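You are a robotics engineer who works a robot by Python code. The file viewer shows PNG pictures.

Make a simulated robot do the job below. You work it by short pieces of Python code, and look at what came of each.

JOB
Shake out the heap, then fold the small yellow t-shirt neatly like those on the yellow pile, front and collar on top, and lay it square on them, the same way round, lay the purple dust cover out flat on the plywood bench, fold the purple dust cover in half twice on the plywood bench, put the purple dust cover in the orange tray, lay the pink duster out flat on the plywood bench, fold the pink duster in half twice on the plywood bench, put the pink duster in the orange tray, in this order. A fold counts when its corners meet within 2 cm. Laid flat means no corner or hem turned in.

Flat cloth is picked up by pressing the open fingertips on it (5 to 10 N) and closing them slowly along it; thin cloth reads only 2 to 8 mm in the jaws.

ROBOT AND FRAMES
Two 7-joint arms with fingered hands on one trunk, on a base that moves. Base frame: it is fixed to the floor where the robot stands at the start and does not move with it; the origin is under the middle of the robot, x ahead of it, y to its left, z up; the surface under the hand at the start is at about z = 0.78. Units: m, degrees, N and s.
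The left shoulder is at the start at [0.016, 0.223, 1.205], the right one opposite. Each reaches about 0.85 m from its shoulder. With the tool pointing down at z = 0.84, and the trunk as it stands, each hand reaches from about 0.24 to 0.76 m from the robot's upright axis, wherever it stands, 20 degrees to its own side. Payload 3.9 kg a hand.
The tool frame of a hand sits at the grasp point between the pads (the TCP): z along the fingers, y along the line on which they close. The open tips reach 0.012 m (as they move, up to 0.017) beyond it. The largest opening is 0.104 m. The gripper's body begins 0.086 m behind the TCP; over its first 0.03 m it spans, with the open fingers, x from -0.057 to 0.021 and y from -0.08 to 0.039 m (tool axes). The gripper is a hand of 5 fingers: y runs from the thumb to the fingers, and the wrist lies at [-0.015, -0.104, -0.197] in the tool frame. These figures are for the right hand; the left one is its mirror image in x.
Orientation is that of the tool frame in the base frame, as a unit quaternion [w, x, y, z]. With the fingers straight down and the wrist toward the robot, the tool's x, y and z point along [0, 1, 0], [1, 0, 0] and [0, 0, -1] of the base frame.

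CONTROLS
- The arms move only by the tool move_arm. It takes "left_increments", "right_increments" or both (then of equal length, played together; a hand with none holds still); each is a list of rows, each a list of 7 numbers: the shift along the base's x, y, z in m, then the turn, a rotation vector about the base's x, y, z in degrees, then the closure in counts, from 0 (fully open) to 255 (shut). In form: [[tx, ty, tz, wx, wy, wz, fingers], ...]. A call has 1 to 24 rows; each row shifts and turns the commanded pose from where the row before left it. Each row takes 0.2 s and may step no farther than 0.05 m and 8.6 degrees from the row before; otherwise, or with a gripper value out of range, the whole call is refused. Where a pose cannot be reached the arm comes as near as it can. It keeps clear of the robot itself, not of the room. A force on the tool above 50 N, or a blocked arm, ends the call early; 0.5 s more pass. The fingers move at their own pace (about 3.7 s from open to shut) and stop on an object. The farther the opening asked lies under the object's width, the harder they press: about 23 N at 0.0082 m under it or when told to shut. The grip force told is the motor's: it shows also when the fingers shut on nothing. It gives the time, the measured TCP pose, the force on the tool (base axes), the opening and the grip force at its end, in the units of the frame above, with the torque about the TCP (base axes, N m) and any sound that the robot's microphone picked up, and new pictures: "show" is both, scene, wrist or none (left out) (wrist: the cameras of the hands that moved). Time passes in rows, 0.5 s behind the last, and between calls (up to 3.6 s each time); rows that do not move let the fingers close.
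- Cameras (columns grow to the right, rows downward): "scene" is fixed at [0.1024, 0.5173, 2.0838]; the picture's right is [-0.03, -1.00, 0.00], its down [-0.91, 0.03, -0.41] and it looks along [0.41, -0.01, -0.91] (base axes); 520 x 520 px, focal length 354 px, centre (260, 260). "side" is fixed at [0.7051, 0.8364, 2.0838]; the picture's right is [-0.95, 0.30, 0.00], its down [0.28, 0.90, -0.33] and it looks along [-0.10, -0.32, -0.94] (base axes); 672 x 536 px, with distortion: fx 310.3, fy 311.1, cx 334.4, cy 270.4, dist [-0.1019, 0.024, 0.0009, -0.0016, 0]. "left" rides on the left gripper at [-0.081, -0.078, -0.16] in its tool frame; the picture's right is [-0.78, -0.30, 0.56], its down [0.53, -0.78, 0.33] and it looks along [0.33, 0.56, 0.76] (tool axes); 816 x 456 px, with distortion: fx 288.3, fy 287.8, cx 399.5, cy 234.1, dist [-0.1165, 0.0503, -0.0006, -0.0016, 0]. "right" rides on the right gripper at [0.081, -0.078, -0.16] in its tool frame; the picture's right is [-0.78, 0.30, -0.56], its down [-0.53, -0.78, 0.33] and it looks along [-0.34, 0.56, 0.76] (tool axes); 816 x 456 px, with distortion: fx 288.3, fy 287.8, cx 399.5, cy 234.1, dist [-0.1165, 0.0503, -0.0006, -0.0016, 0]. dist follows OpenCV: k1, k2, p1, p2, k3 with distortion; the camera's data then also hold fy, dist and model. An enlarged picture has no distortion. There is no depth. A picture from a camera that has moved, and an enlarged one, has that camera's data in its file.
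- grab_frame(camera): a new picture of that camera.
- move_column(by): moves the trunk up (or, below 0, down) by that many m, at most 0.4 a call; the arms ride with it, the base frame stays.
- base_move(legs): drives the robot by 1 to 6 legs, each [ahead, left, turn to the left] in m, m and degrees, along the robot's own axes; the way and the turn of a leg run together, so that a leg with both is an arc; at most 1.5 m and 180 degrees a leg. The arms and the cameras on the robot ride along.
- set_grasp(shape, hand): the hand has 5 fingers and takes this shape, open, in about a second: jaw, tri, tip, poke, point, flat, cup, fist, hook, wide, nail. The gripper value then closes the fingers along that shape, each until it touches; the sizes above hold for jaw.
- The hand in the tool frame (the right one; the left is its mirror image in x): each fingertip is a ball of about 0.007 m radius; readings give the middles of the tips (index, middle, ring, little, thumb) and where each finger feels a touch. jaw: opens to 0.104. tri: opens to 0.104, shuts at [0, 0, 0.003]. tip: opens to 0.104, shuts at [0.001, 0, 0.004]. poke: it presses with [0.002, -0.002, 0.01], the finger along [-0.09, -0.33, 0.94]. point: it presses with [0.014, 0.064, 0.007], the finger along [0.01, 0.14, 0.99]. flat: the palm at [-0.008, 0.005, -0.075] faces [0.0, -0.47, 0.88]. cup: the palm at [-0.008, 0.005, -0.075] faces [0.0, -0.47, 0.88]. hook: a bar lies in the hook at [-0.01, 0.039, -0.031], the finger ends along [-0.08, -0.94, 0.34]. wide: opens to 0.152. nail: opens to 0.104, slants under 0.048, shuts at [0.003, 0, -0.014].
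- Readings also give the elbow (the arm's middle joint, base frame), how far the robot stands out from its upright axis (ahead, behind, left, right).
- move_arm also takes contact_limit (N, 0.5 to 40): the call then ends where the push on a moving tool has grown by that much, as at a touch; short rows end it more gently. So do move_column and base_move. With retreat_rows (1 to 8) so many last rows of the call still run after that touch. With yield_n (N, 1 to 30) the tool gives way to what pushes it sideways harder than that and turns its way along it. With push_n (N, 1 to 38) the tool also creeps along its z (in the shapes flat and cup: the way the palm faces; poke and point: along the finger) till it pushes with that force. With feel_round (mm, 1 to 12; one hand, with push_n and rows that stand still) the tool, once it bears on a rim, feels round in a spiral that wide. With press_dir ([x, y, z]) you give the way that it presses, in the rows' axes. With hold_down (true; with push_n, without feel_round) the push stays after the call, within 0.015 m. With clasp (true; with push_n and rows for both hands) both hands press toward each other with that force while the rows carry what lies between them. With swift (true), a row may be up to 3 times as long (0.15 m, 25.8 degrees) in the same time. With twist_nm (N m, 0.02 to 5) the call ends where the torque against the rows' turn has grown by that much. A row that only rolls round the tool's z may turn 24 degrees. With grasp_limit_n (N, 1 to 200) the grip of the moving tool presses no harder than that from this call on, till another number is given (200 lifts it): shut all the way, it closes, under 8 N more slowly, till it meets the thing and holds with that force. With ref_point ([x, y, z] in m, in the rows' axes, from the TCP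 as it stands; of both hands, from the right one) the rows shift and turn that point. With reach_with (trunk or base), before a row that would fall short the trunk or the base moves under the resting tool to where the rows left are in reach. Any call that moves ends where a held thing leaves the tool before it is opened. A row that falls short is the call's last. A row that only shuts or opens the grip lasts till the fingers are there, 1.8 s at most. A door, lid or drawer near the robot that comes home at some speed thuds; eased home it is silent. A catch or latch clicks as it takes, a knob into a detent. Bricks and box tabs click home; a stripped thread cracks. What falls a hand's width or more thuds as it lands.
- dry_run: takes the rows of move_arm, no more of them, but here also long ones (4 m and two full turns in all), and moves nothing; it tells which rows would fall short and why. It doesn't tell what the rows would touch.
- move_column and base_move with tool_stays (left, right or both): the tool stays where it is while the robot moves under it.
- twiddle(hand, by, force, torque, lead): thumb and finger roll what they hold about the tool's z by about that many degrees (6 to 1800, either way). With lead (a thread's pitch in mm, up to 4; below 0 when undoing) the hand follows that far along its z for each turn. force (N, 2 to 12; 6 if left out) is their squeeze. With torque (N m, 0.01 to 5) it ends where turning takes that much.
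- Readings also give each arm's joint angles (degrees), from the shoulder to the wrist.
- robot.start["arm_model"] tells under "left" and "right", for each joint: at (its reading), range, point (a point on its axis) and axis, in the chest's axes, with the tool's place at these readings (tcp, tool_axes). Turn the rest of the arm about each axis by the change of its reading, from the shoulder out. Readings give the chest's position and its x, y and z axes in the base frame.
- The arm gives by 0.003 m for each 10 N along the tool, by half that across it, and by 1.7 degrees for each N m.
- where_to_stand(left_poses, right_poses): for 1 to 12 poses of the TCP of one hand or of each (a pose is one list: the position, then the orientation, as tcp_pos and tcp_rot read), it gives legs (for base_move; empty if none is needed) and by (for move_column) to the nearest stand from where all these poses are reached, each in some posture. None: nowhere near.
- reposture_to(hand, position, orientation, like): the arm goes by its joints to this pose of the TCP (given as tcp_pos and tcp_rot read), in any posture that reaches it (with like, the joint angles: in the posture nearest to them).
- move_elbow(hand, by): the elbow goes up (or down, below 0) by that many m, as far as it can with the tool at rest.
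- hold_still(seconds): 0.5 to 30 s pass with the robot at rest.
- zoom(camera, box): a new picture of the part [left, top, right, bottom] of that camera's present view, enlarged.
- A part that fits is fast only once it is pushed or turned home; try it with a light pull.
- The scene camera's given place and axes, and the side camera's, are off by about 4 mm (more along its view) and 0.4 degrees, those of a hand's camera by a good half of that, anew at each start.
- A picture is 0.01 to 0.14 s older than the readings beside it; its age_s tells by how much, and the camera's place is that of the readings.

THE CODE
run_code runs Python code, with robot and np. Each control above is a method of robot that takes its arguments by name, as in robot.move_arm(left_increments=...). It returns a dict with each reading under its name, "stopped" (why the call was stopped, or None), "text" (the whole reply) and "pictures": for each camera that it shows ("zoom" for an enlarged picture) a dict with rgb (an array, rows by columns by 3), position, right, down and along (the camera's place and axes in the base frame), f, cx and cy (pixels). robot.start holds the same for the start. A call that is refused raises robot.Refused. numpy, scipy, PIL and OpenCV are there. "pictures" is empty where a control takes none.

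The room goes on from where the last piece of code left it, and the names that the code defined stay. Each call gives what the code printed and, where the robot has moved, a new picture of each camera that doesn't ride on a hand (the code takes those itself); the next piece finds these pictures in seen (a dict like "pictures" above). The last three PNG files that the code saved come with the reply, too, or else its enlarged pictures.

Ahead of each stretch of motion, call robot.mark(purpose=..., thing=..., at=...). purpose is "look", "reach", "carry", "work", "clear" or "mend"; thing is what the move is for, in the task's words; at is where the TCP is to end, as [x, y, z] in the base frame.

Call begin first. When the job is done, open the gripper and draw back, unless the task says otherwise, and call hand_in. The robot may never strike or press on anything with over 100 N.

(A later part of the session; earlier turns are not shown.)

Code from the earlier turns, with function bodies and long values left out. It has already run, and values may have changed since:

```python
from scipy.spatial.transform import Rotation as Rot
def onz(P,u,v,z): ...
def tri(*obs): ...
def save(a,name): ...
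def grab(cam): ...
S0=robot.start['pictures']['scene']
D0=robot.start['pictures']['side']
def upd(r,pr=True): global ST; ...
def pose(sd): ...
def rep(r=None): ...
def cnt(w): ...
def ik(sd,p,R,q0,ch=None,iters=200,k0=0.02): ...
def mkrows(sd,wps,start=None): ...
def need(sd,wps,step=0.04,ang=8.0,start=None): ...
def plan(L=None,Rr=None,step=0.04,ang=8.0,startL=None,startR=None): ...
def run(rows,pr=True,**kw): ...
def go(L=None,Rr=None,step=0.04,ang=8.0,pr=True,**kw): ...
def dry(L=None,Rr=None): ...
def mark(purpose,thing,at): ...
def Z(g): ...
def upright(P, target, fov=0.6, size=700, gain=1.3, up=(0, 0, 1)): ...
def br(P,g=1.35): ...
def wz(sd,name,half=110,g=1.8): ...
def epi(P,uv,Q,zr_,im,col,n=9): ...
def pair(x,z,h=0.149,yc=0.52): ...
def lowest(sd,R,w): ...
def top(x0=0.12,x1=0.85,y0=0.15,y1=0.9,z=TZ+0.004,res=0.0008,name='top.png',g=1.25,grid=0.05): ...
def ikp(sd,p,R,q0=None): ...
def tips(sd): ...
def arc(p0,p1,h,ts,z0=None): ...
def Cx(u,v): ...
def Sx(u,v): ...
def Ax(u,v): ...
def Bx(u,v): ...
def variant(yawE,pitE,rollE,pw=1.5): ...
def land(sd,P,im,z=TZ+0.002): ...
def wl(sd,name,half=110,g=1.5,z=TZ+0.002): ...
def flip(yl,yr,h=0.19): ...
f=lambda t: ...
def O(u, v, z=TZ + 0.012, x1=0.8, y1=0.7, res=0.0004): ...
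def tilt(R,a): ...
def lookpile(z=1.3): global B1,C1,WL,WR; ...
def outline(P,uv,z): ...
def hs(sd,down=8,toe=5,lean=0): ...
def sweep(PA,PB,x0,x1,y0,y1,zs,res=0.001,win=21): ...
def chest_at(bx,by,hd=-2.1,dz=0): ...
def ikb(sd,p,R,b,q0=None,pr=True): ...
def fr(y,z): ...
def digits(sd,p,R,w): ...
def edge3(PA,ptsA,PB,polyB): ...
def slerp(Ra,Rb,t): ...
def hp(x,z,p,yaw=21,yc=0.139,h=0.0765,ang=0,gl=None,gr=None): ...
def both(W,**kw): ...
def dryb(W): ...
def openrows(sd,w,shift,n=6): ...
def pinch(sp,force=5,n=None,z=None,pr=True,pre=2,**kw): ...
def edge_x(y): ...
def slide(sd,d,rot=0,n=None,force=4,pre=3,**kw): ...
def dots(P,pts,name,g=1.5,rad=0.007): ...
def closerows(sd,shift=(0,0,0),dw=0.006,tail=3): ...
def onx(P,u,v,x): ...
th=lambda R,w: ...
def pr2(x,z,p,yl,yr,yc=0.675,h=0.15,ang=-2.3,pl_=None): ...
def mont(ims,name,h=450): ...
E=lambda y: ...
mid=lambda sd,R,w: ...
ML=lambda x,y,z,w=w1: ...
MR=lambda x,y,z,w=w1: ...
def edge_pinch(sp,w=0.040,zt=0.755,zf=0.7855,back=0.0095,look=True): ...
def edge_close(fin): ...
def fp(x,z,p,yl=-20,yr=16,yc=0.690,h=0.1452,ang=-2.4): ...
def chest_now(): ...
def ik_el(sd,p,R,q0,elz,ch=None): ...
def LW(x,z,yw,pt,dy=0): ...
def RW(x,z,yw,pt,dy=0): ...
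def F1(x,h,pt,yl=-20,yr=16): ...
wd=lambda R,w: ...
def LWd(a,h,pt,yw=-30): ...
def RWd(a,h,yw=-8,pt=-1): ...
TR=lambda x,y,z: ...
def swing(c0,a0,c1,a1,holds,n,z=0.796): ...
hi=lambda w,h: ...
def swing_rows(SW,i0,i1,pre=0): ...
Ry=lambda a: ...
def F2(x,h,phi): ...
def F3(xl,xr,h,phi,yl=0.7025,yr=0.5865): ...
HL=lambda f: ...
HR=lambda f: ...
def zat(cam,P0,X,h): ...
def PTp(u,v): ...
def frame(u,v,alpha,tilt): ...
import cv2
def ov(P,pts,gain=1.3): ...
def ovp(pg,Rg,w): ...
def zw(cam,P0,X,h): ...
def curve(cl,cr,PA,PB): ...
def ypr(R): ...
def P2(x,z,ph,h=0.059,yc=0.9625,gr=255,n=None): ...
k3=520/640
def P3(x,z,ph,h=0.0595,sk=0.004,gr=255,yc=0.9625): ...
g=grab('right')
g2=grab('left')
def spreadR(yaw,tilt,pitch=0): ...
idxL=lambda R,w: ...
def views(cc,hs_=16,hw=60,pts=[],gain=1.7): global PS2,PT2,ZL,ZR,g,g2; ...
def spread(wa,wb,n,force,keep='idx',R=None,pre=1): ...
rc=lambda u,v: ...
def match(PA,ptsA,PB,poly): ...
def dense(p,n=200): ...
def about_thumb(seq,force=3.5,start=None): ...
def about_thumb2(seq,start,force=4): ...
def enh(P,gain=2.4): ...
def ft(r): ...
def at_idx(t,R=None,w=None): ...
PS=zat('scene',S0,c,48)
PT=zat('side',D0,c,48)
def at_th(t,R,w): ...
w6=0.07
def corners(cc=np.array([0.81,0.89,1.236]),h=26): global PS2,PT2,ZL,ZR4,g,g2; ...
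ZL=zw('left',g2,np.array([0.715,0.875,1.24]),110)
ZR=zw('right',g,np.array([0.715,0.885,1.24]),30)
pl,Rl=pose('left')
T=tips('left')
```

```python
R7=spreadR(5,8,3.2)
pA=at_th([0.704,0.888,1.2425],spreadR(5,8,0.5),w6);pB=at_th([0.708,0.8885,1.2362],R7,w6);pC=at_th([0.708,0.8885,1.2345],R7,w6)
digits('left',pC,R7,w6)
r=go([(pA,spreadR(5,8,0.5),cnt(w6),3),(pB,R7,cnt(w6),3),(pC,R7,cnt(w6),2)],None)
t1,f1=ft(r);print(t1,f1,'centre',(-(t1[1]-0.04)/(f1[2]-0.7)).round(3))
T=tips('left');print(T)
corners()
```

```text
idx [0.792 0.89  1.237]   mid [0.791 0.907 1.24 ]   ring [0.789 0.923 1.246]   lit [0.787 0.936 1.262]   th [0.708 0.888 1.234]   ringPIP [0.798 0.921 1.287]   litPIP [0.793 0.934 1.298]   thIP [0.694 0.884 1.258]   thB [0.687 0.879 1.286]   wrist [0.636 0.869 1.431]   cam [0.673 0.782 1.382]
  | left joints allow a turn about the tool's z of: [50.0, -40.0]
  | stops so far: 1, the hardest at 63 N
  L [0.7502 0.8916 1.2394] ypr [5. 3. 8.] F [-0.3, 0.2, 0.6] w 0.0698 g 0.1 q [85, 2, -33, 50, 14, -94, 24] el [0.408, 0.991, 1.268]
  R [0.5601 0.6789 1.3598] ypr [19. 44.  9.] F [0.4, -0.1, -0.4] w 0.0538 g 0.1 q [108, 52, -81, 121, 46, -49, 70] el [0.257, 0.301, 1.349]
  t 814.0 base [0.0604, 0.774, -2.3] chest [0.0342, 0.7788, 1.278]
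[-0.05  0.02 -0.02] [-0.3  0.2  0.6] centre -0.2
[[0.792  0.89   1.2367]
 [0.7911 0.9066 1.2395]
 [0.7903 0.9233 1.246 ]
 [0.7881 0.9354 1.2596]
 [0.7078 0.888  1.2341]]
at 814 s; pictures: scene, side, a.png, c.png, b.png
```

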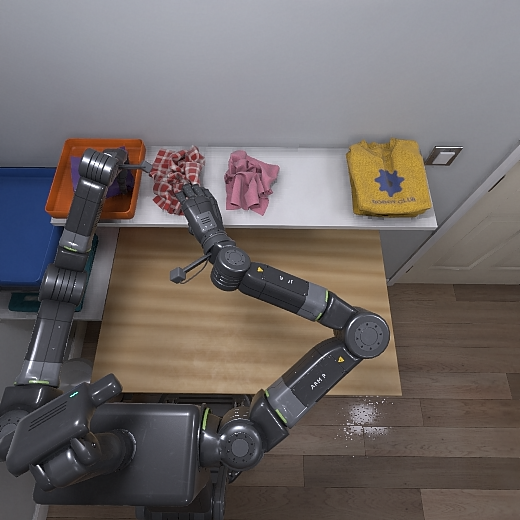

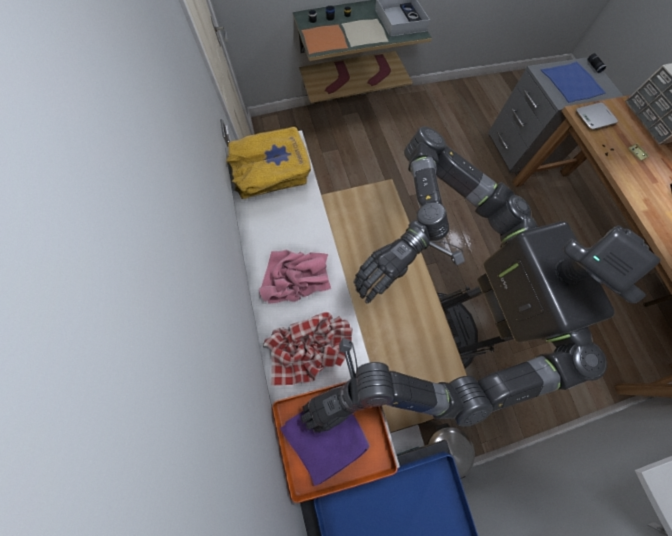

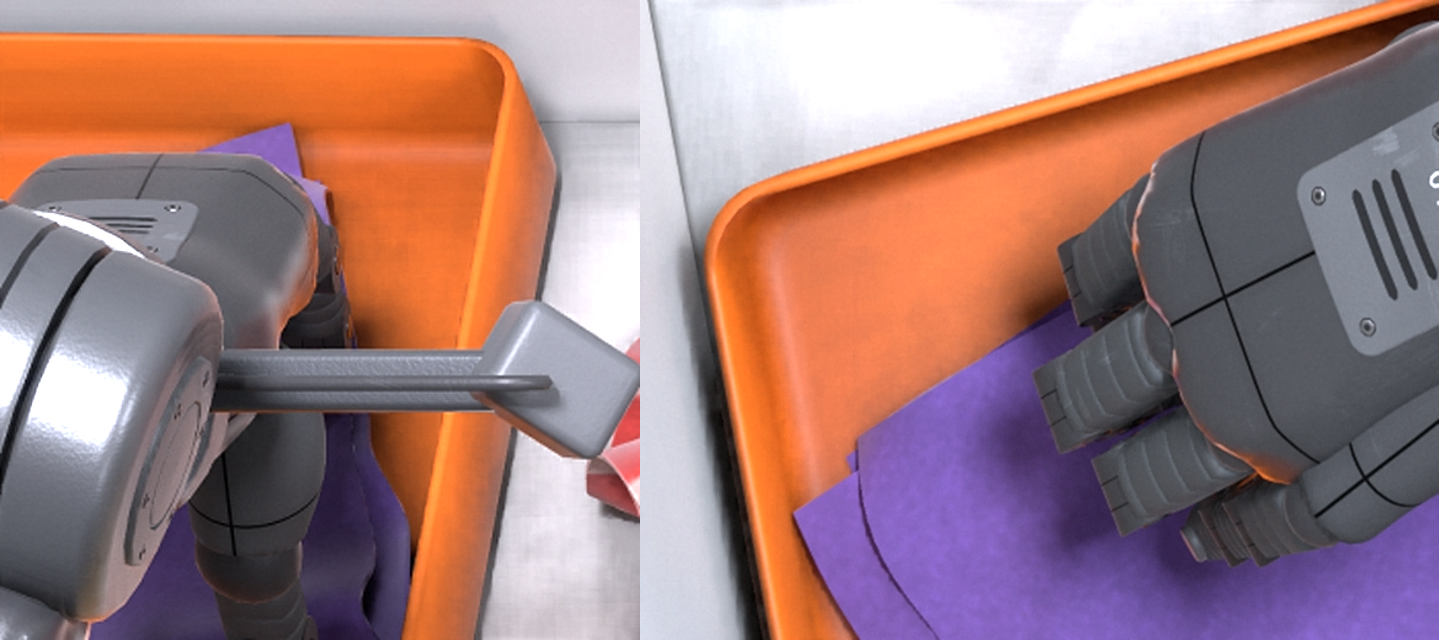

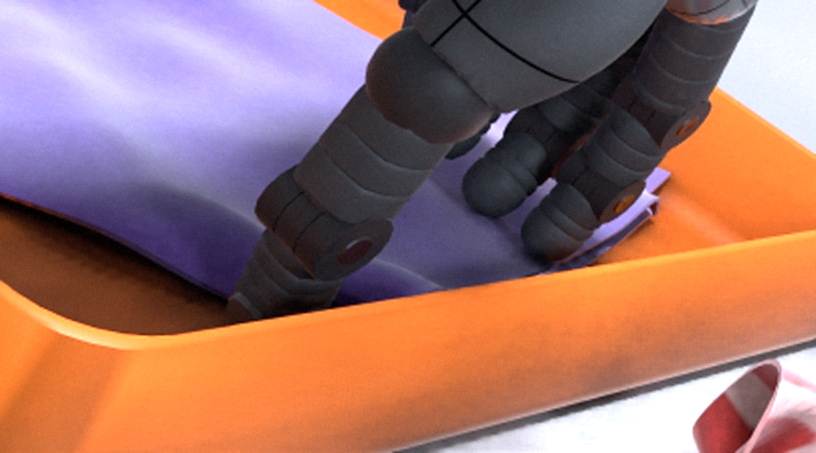

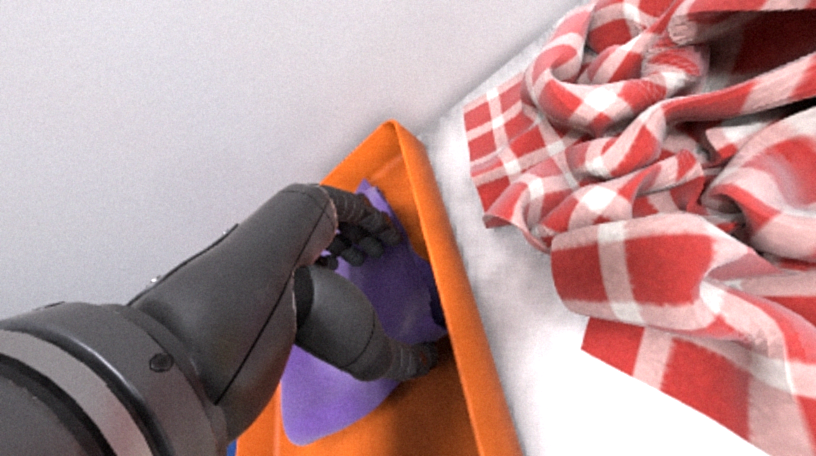

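```python
pl,Rl=pose('left')
r=go([(pl+[-0.003,0,0.022],Rl,cnt(w6),3),(np.array([0.665,1.03,1.325]),spreadR(-22,8,25),cnt(0.05),7)],None)
def whole(name='a.png'):
    global PS,PT,g,g2
    g=grab('right');g2=grab('left')
    c=np.array([0.755,0.96,1.24]);PS=zat('scene',S0,c,50);PT=zat('side',D0,c,50);mont([ov(PS,[],1.5),ov(PT,[],1.7)],name,h=640)
whole();save(ov(g2,[],1.4),'b.png');ZR4=zw('right',g,np.array([0.76,0.93,1.236]),70);save(ov(ZR4,[],1.7),'c.png')
```

```text
| left joints allow a turn about the tool's z of: [100.0, -70.0]
  | stops so far: 1, the hardest at 63 N
  L [0.6652 1.0311 1.3257] ypr [-22.  25.   8.] F [-0.1, 0.4, 0.4] w 0.0499 g 0.1 q [70, 33, -16, 94, 44, -90, 2] el [0.355, 1.164, 1.202]
  R [0.5607 0.68   1.3597] ypr [19. 44.  9.] F [0.3, -0.2, -0.8] w 0.0538 g 0.1 q [108, 52, -81, 121, 47, -49, 70] el [0.258, 0.302, 1.348]
  t 816.6 base [0.0604, 0.774, -2.3] chest [0.0338, 0.7799, 1.2765]
at 817 s; pictures: scene, side, a.png, b.png, c.png
```

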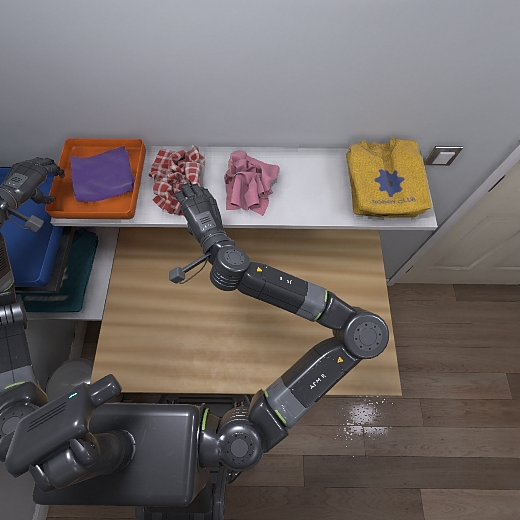

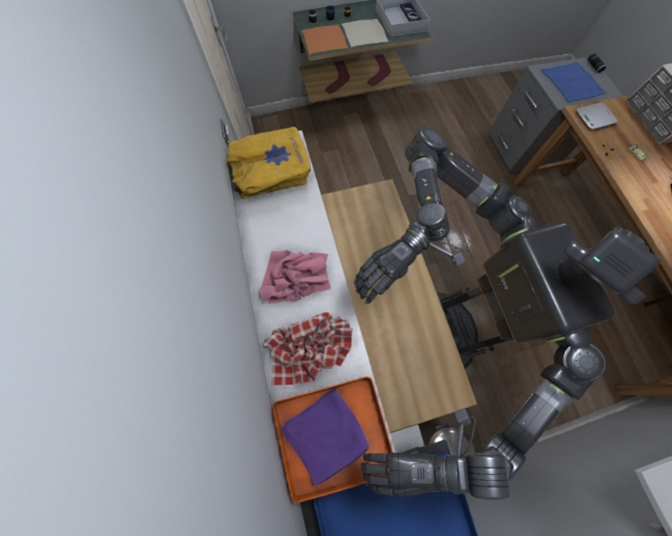

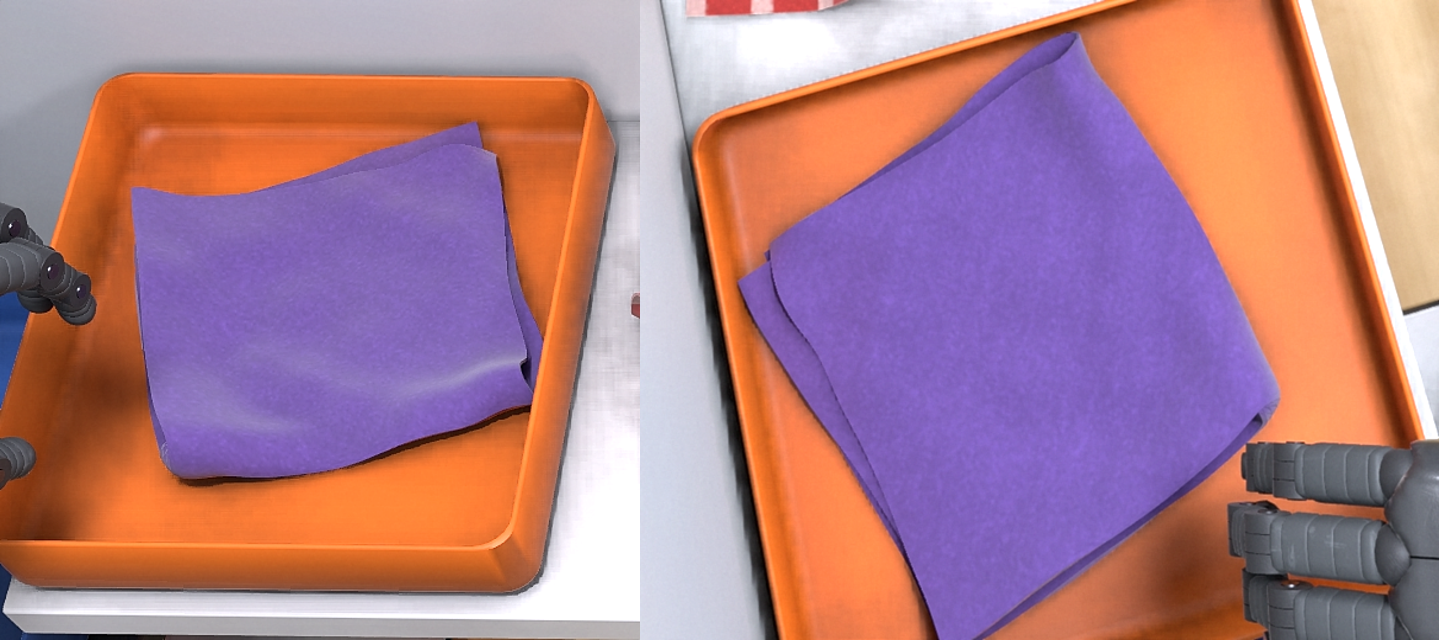

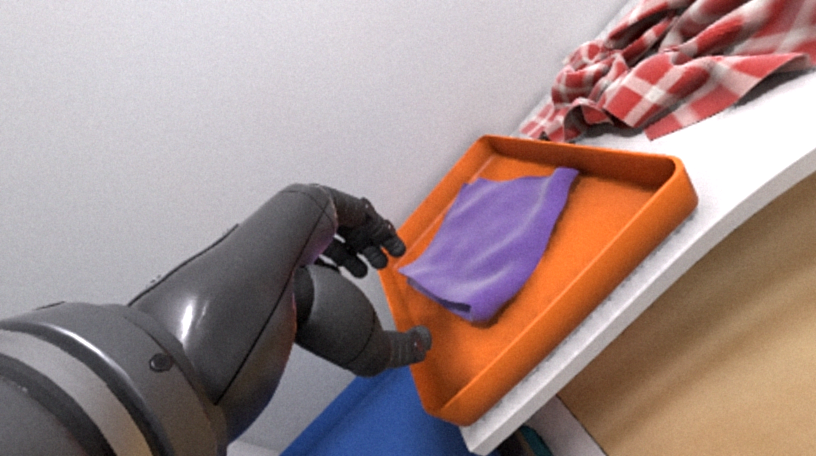

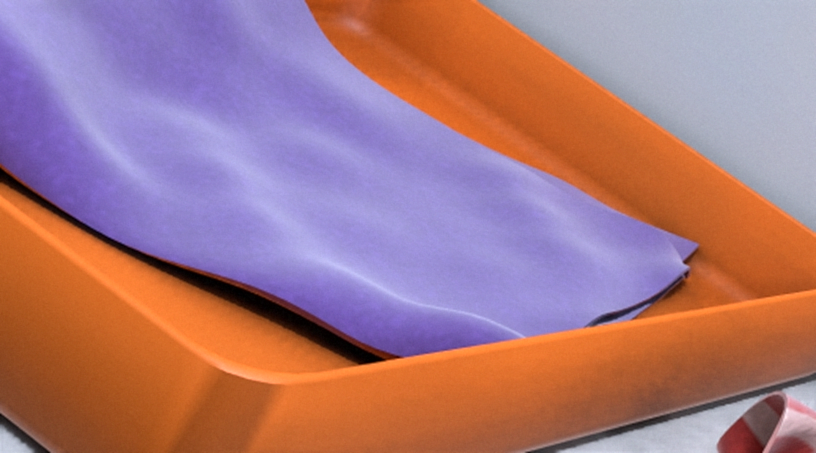

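```python
cc=np.array([0.858,0.91,1.235])
PT2=zat('side',D0,cc,12);PS2=zat('scene',S0,cc,10);mont([ov(PS2,[],1.7),ov(PT2,[],1.9)],'a.png',h=640)
ZR3=zw('right',g,cc,14);im=ov(ZR3,[],2.0);save(cv2.resize(im[100:380,150:650],None,fx=2.4,fy=2.4,interpolation=cv2.INTER_CUBIC),'c.png')
for nm,p in (('farL',(975,655)),('nearL',(1279,400)),('nearR',(1075,33)),('mid fold',(1205,240))): print(nm,onz(PT,*PTp(*p),1.238))
```

```text
farL [0.8142 1.0661 1.238 ]
nearL [0.6712 1.0192 1.238 ]
nearR [0.7084 0.8612 1.238 ]
mid fold [0.6809 0.9545 1.238 ]
at 817 s; pictures: a.png, c.png
```

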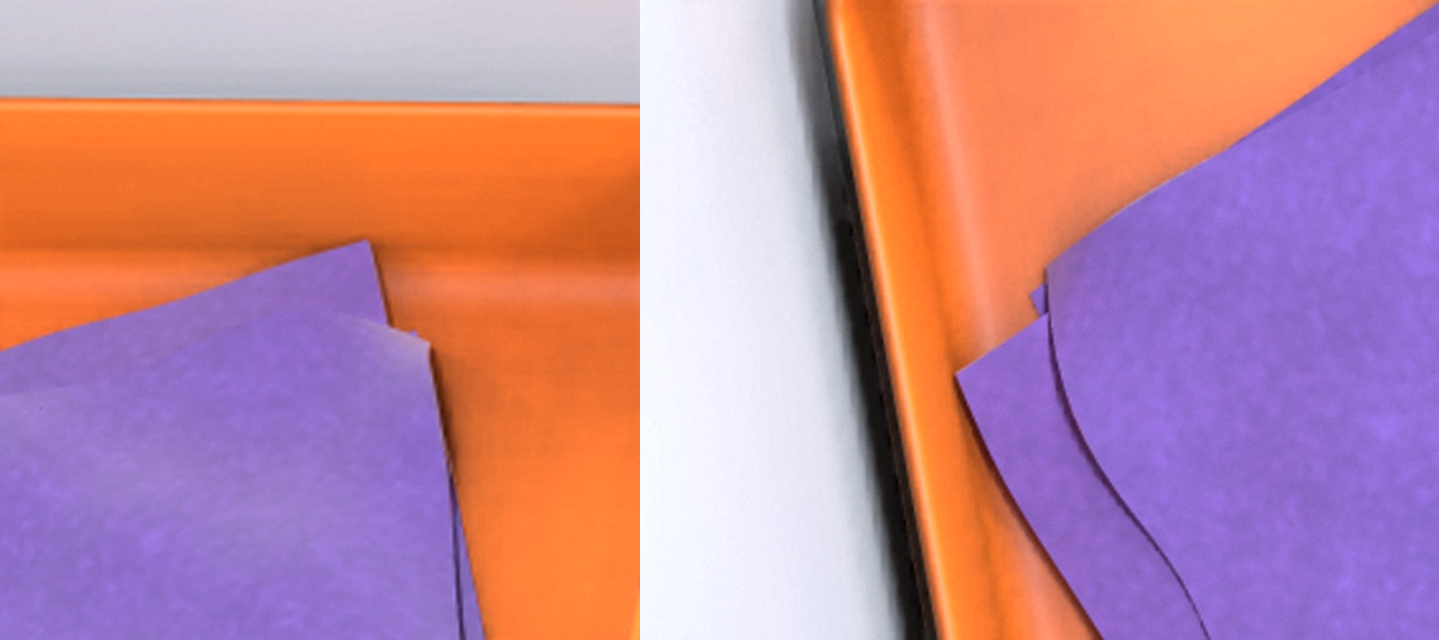

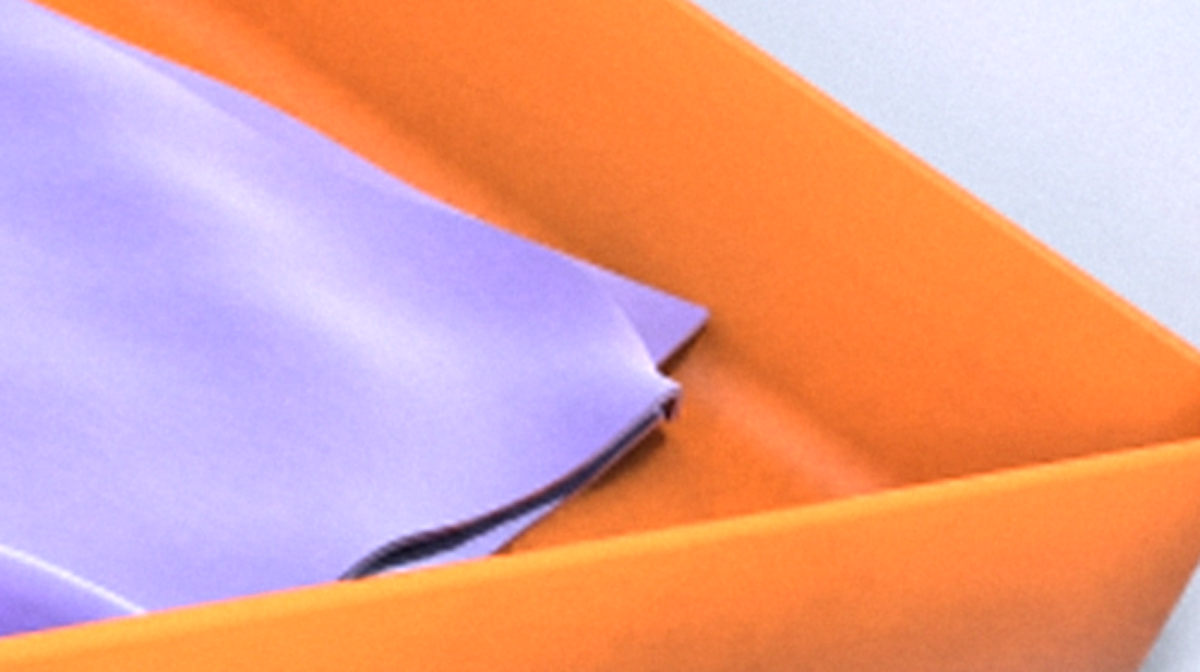

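```python
ct=np.array([0.725,0.88,1.24])
PT4=zat('side',D0,ct,14);PS4=zat('scene',S0,ct,14);mont([ov(PS4,[],1.7),ov(PT4,[],1.9)],'a.png',h=640)
ZL5=zw('left',g2,ct,50);save(ov(ZL5,[],1.9),'b.png')
ZR5=zw('right',g,ct,25);save(ov(ZR5,[],1.7),'c.png')
```

```text
at 817 s; pictures: a.png, b.png, c.png
```

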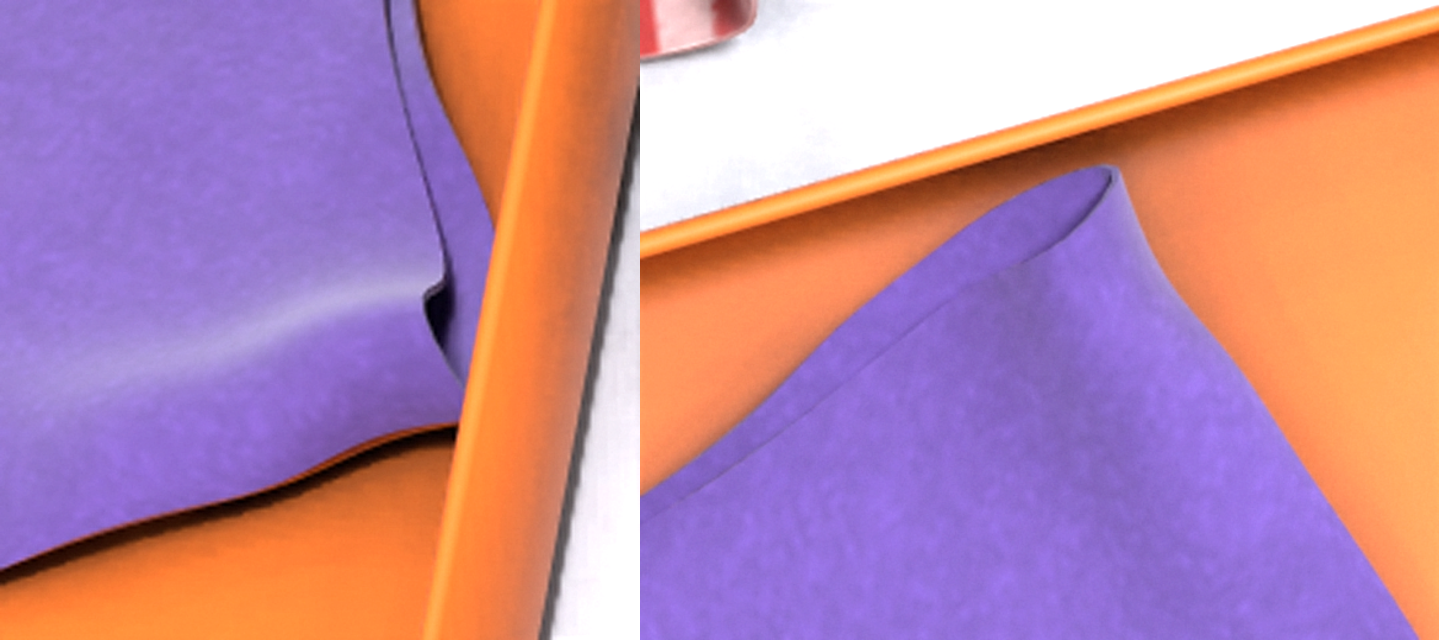

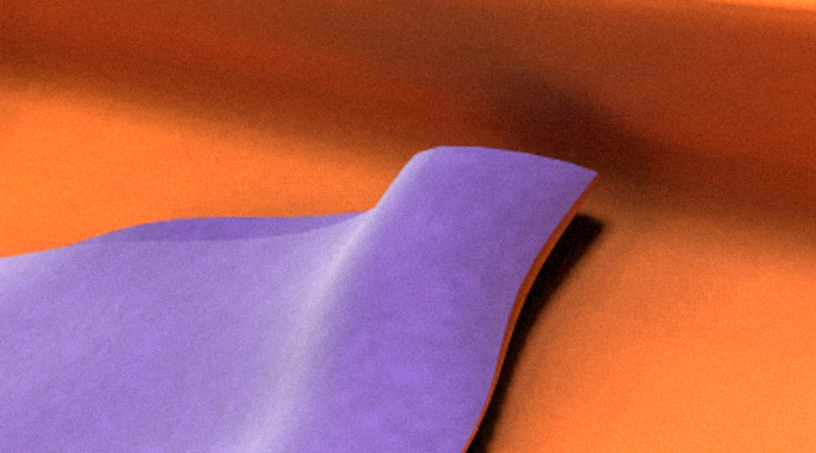

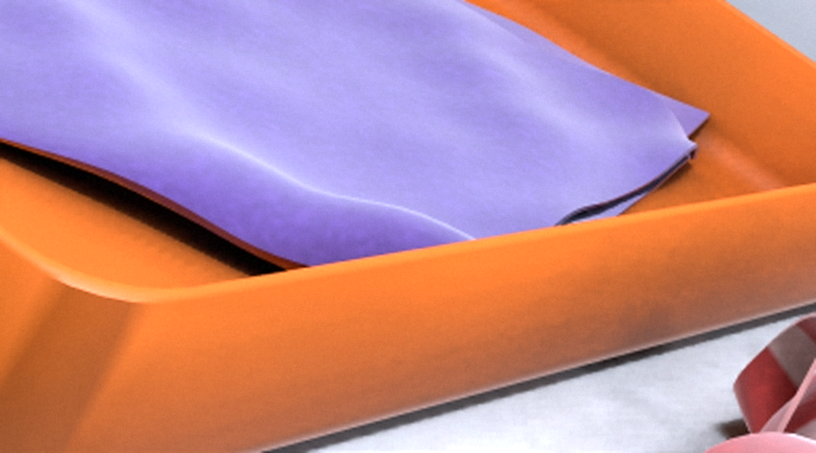

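```python
print('apex',tri((ZL5,597,174),(PT4,*PTp(1113,167))))
print('crest',tri((ZL5,430,150),(PS4,424*k3,296*k3)),tri((ZL5,430,150),(PS4,424*k3,296*k3),(PT4,*PTp(1045,252))))
print('foot',tri((ZL5,365,220),(PS4,444*k3,275*k3)))
for p in ((350,298),(250,335),(150,365),(50,395)): print(p,onz(PS4,p[0]*k3,p[1]*k3,1.241))
for p in ((1113,167),(1165,280),(1240,375),(1330,505),(1418,640)): print(p,onz(PT4,*PTp(*p),1.235))
for p in ((1030,260),(900,335),(800,410),(680,500)): print('hem',p,onz(PT4,*PTp(*p),1.233))
```

```text
apex (array([0.7085, 0.8631, 1.2372]), [0.0021, 0.0021])
crest (array([0.7294, 0.868 , 1.2414]), [0.0005, 0.0005]) (array([0.7235, 0.8686, 1.246 ]), [0.0024, 0.0034, 0.0029])
foot (array([0.7444, 0.8717, 1.2281]), [0.0017, 0.0017])
(350, 298) [0.7291 0.8786 1.241 ]
(250, 335) [0.723  0.8924 1.241 ]
(150, 365) [0.7182 0.9063 1.241 ]
(50, 395) [0.7134 0.9201 1.241 ]
(1113, 167) [0.7074 0.8614 1.235 ]
(1165, 280) [0.7047 0.879  1.235 ]
(1240, 375) [0.6979 0.8951 1.235 ]
(1330, 505) [0.6906 0.9163 1.235 ]
(1418, 640) [0.6839 0.9376 1.235 ]
hem (1030, 260) [0.7234 0.8703 1.233 ]
hem (900, 335) [0.7454 0.8744 1.233 ]
hem (800, 410) [0.7629 0.8799 1.233 ]
hem (680, 500) [0.7836 0.8865 1.233 ]
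at 817 s; pictures: none, as the robot has not moved
```

```python
w8=0.036;R8=spreadR(18,4,14)
W=[(at_th([0.712,0.885,1.285],R8,w8),R8,cnt(w8),10),(at_th([0.720,0.881,1.252],R8,w8),R8,cnt(w8),3),(at_th([0.728,0.884,1.2355],R8,w8),R8,cnt(w8),6)]
digits('left',W[-1][0],R8,w8);dry([w[:3] for w in W],None)
mark('mend','purple dust cover',W[-1][0].tolist())
r=go(W,None)
T=tips('left');print(T)
corners(np.array([0.83,0.90,1.236]))
```

```text
idx [0.776 0.893 1.246]   mid [0.771 0.91  1.247]   ring [0.764 0.925 1.252]   lit [0.757 0.937 1.267]   th [0.728 0.884 1.236]   ringPIP [0.772 0.928 1.296]   litPIP [0.762 0.939 1.306]   thIP [0.704 0.874 1.255]   thB [0.684 0.866 1.278]   wrist [0.609 0.846 1.411]   cam [0.671 0.769 1.375]
every row is in reach
  | left joints allow a turn about the tool's z of: [80.0, -40.0]
  | stops so far: 1, the hardest at 63 N
  L [0.7491 0.89   1.2465] ypr [18. 14.  4.] F [-1.2, -0.1, 4.1] w 0.0348 g 0.1 q [82, 6, -42, 61, 11, -95, 43] el [0.407, 1.009, 1.251]
  R [0.5594 0.6787 1.3602] ypr [19. 44.  9.] F [0.2, -0.1, -0.5] w 0.0538 g 0.1 q [108, 52, -81, 121, 46, -49, 70] el [0.257, 0.301, 1.349]
  t 820.7 base [0.0604, 0.774, -2.3] chest [0.0333, 0.7787, 1.2787]
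[[0.7744 0.892  1.2477]
 [0.7694 0.9086 1.2491]
 [0.7645 0.9237 1.254 ]
 [0.7602 0.9379 1.2665]
 [0.7257 0.8834 1.2375]]
at 821 s; pictures: scene, side, a.png, c.png, b.png
```

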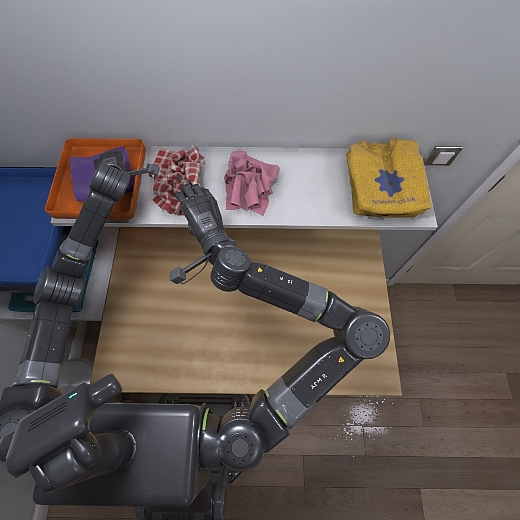

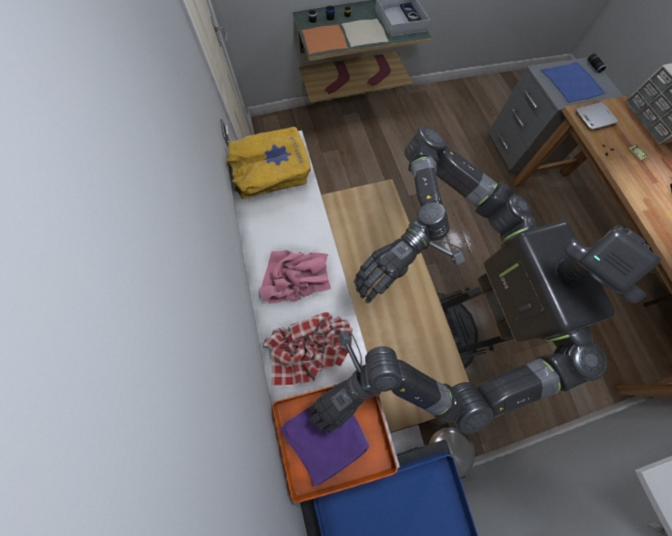

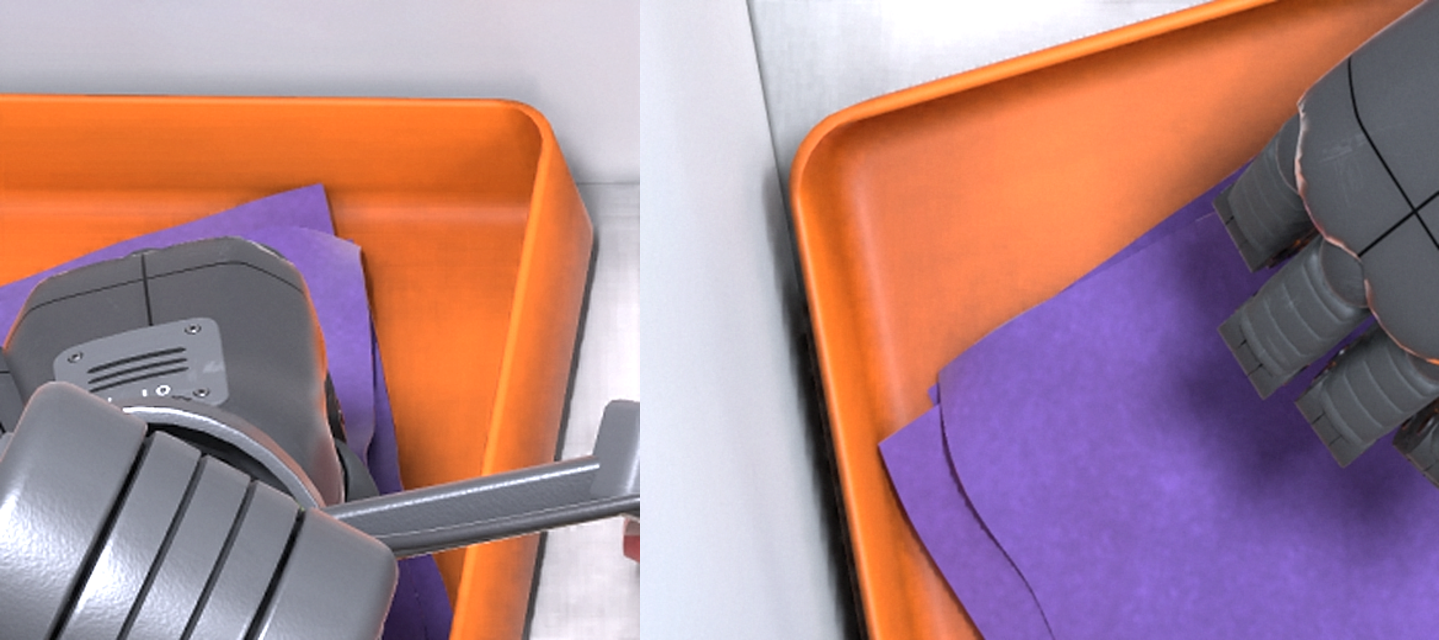

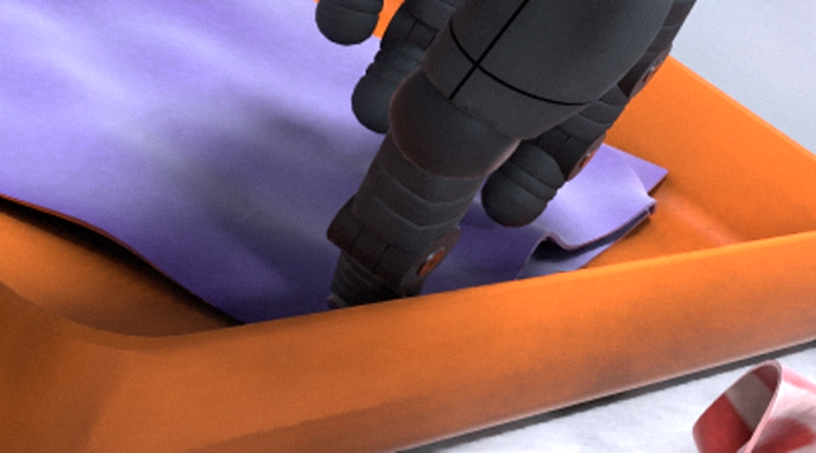

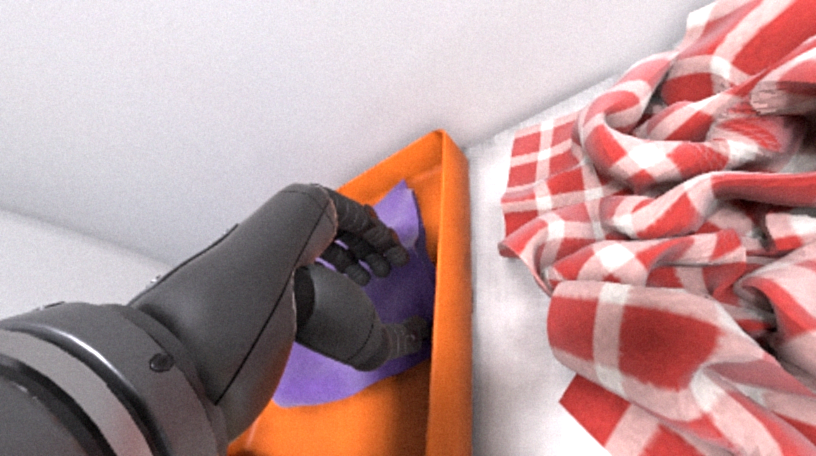

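```python
Ra=R8;rows=[];t_a=np.array([0.0,0,0])
seq=[(18,11,0,0),(18,8,0,0),(18,5,0,0),(18,2.5,0,0),(18,1.5,0,0),(18,1.5,0,0)]+[(18-17*i/8,1.5,-0.037*i/8,0.016*i/8) for i in range(1,9)]
for yw,pit,dx,dy in seq:
    Rb=spreadR(yw,4,pit);t_b=np.array([dx,dy,0]);d=th(Ra,w8)-th(Rb,w8)+t_b-t_a;rv=Rot.from_matrix(Rb@Ra.T).as_rotvec(degrees=True)
    rows.append([*d,*rv,cnt(w8)]);Ra,t_a=Rb,t_b
r=run({'left_increments':rows},push_n=3.5,press_dir=[0,0,-1])
t1,f1=ft(r);print(t1,f1);T=tips('left');print(T)
corners(np.array([0.81,0.90,1.236]))
c=np.array([0.755,0.96,1.24]);PT=zat('side',D0,c,50);save(ov(PT,[],1.7),'b.png')
```

```text
| left joints allow a turn about the tool's z of: [70.0, -60.0]
  | stops so far: 1, the hardest at 63 N
  L [0.7154 0.8998 1.241 ] ypr [1. 1. 4.] F [0.7, -0.2, 2.5] w 0.0353 g 0.1 q [82, 9, -34, 64, 25, -100, 25] el [0.406, 1.031, 1.248]
  R [0.56   0.6794 1.3598] ypr [19. 44.  9.] F [0.3, -0.1, -0.3] w 0.0538 g 0.0 q [108, 52, -81, 121, 46, -49, 70] el [0.257, 0.301, 1.349]
  t 823.9 base [0.0604, 0.774, -2.3] chest [0.0339, 0.7793, 1.2787]
[-0.02  0.04  0.  ] [ 0.7 -0.2  2.5]
[[0.7399 0.8944 1.237 ]
 [0.7402 0.9118 1.2382]
 [0.7409 0.9276 1.243 ]
 [0.7435 0.9426 1.2551]
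 [0.689  0.8998 1.2377]]
at 824 s; pictures: scene, side, a.png, c.png, b.png
```

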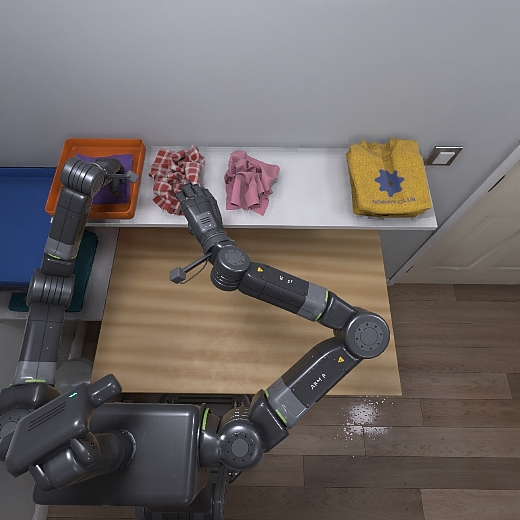

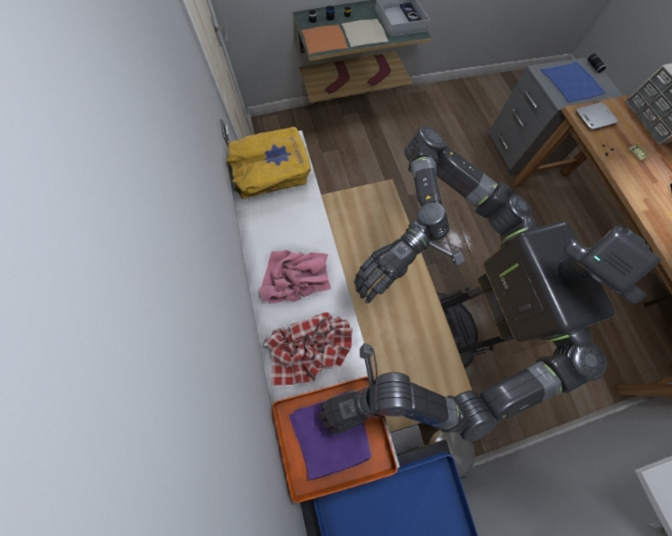

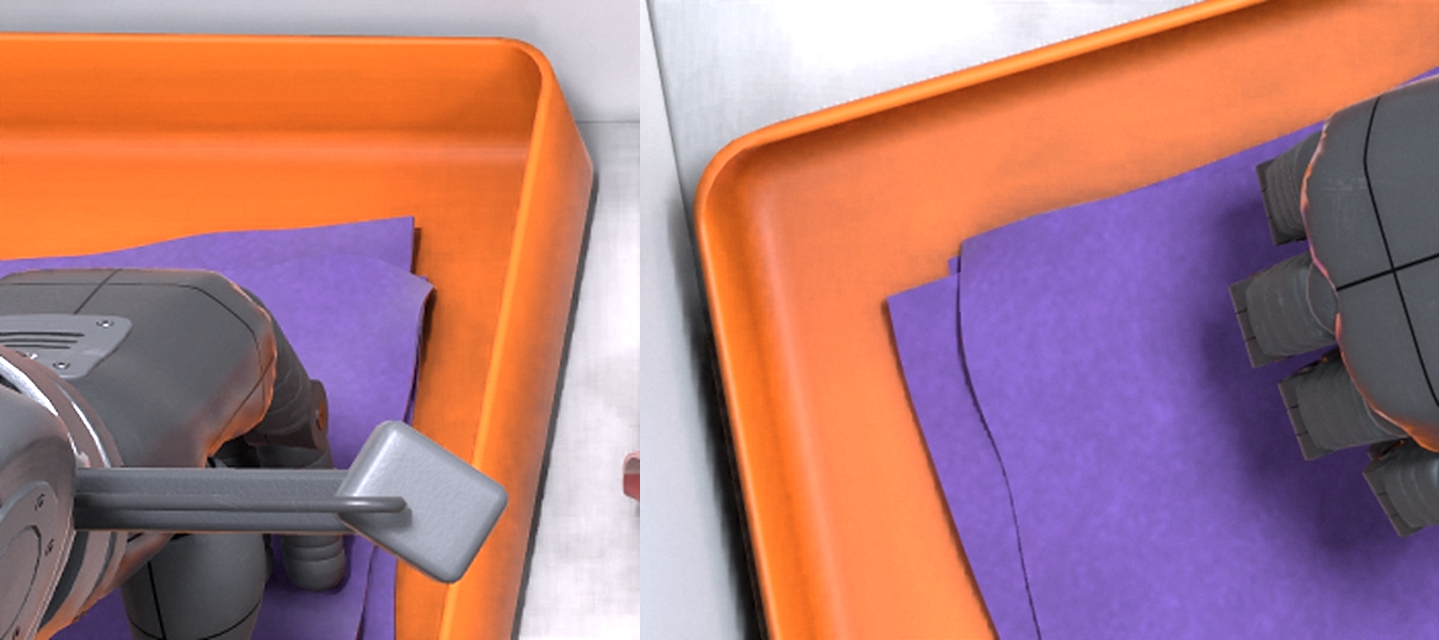

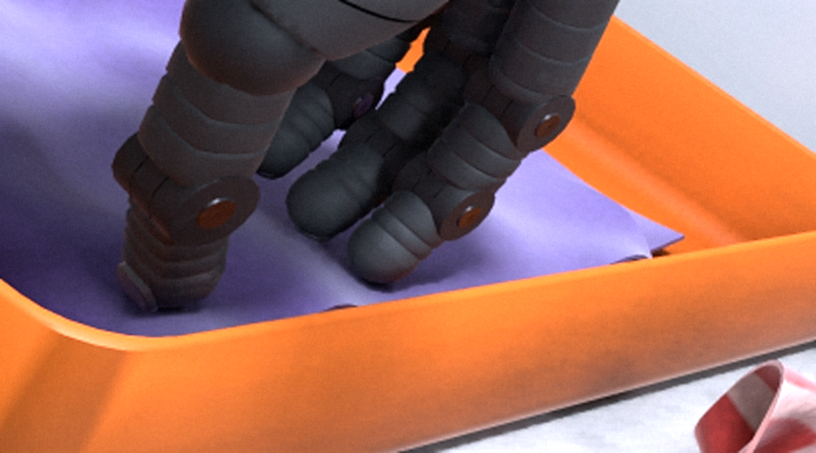

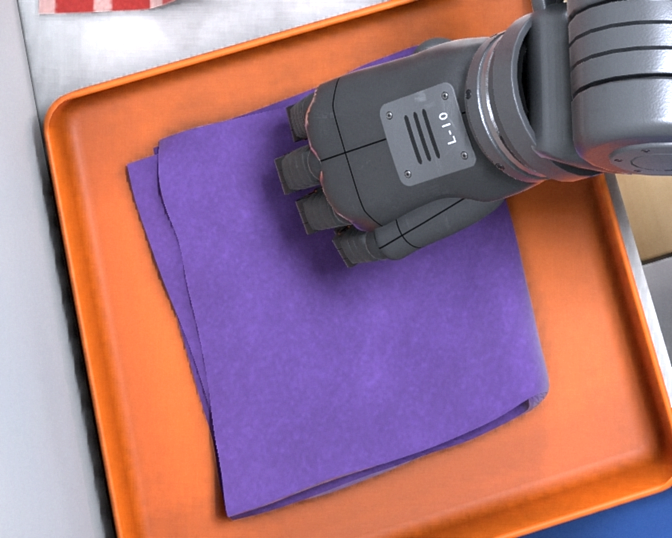

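```python
print([onz(PT2,*PTp(*p),1.232) for p in ((962,242),(886,299),(948,260))])
pl,Rl=pose('left');w9=0.088;R9=spreadR(-1,9,1.6)
p9=at_th([0.692,0.897,1.262],R9,w9)
r=go([(pl+[0,0,0.016],Rl,cnt(w8),3),(p9,R9,cnt(w9),11)],None)
T=tips('left');print(T)
corners(np.array([0.80,0.895,1.236]))
ZL=zw('left',g2,np.array([0.75,0.89,1.236]),150);save(ov(ZL,[],1.9),'b.png')
```

```text
[array([0.8242, 0.8808, 1.232 ]), array([0.8429, 0.8868, 1.232 ]), array([0.828 , 0.8833, 1.232 ])]
  | left joints allow a turn about the tool's z of: [40.0, -40.0]
  | stops so far: 1, the hardest at 63 N
  L [0.7433 0.8949 1.2654] ypr [-1.  1.  9.] F [0.0, 0.0, 0.4] w 0.0881 g 0.1 q [92, 6, -43, 48, 29, -93, 20] el [0.408, 1.009, 1.302]
  R [0.5602 0.6791 1.3619] ypr [19. 44.  9.] F [0.4, 0.2, -0.5] w 0.0538 g 0.1 q [108, 52, -81, 121, 47, -49, 70] el [0.257, 0.302, 1.35]
  t 827.7 base [0.0604, 0.774, -2.3] chest [0.0342, 0.779, 1.2779]
[[0.7944 0.8884 1.2617]
 [0.795  0.9049 1.2644]
 [0.7941 0.9216 1.2701]
 [0.7948 0.9337 1.2895]
 [0.691  0.8963 1.2608]]
at 828 s; pictures: scene, side, a.png, c.png, b.png
```

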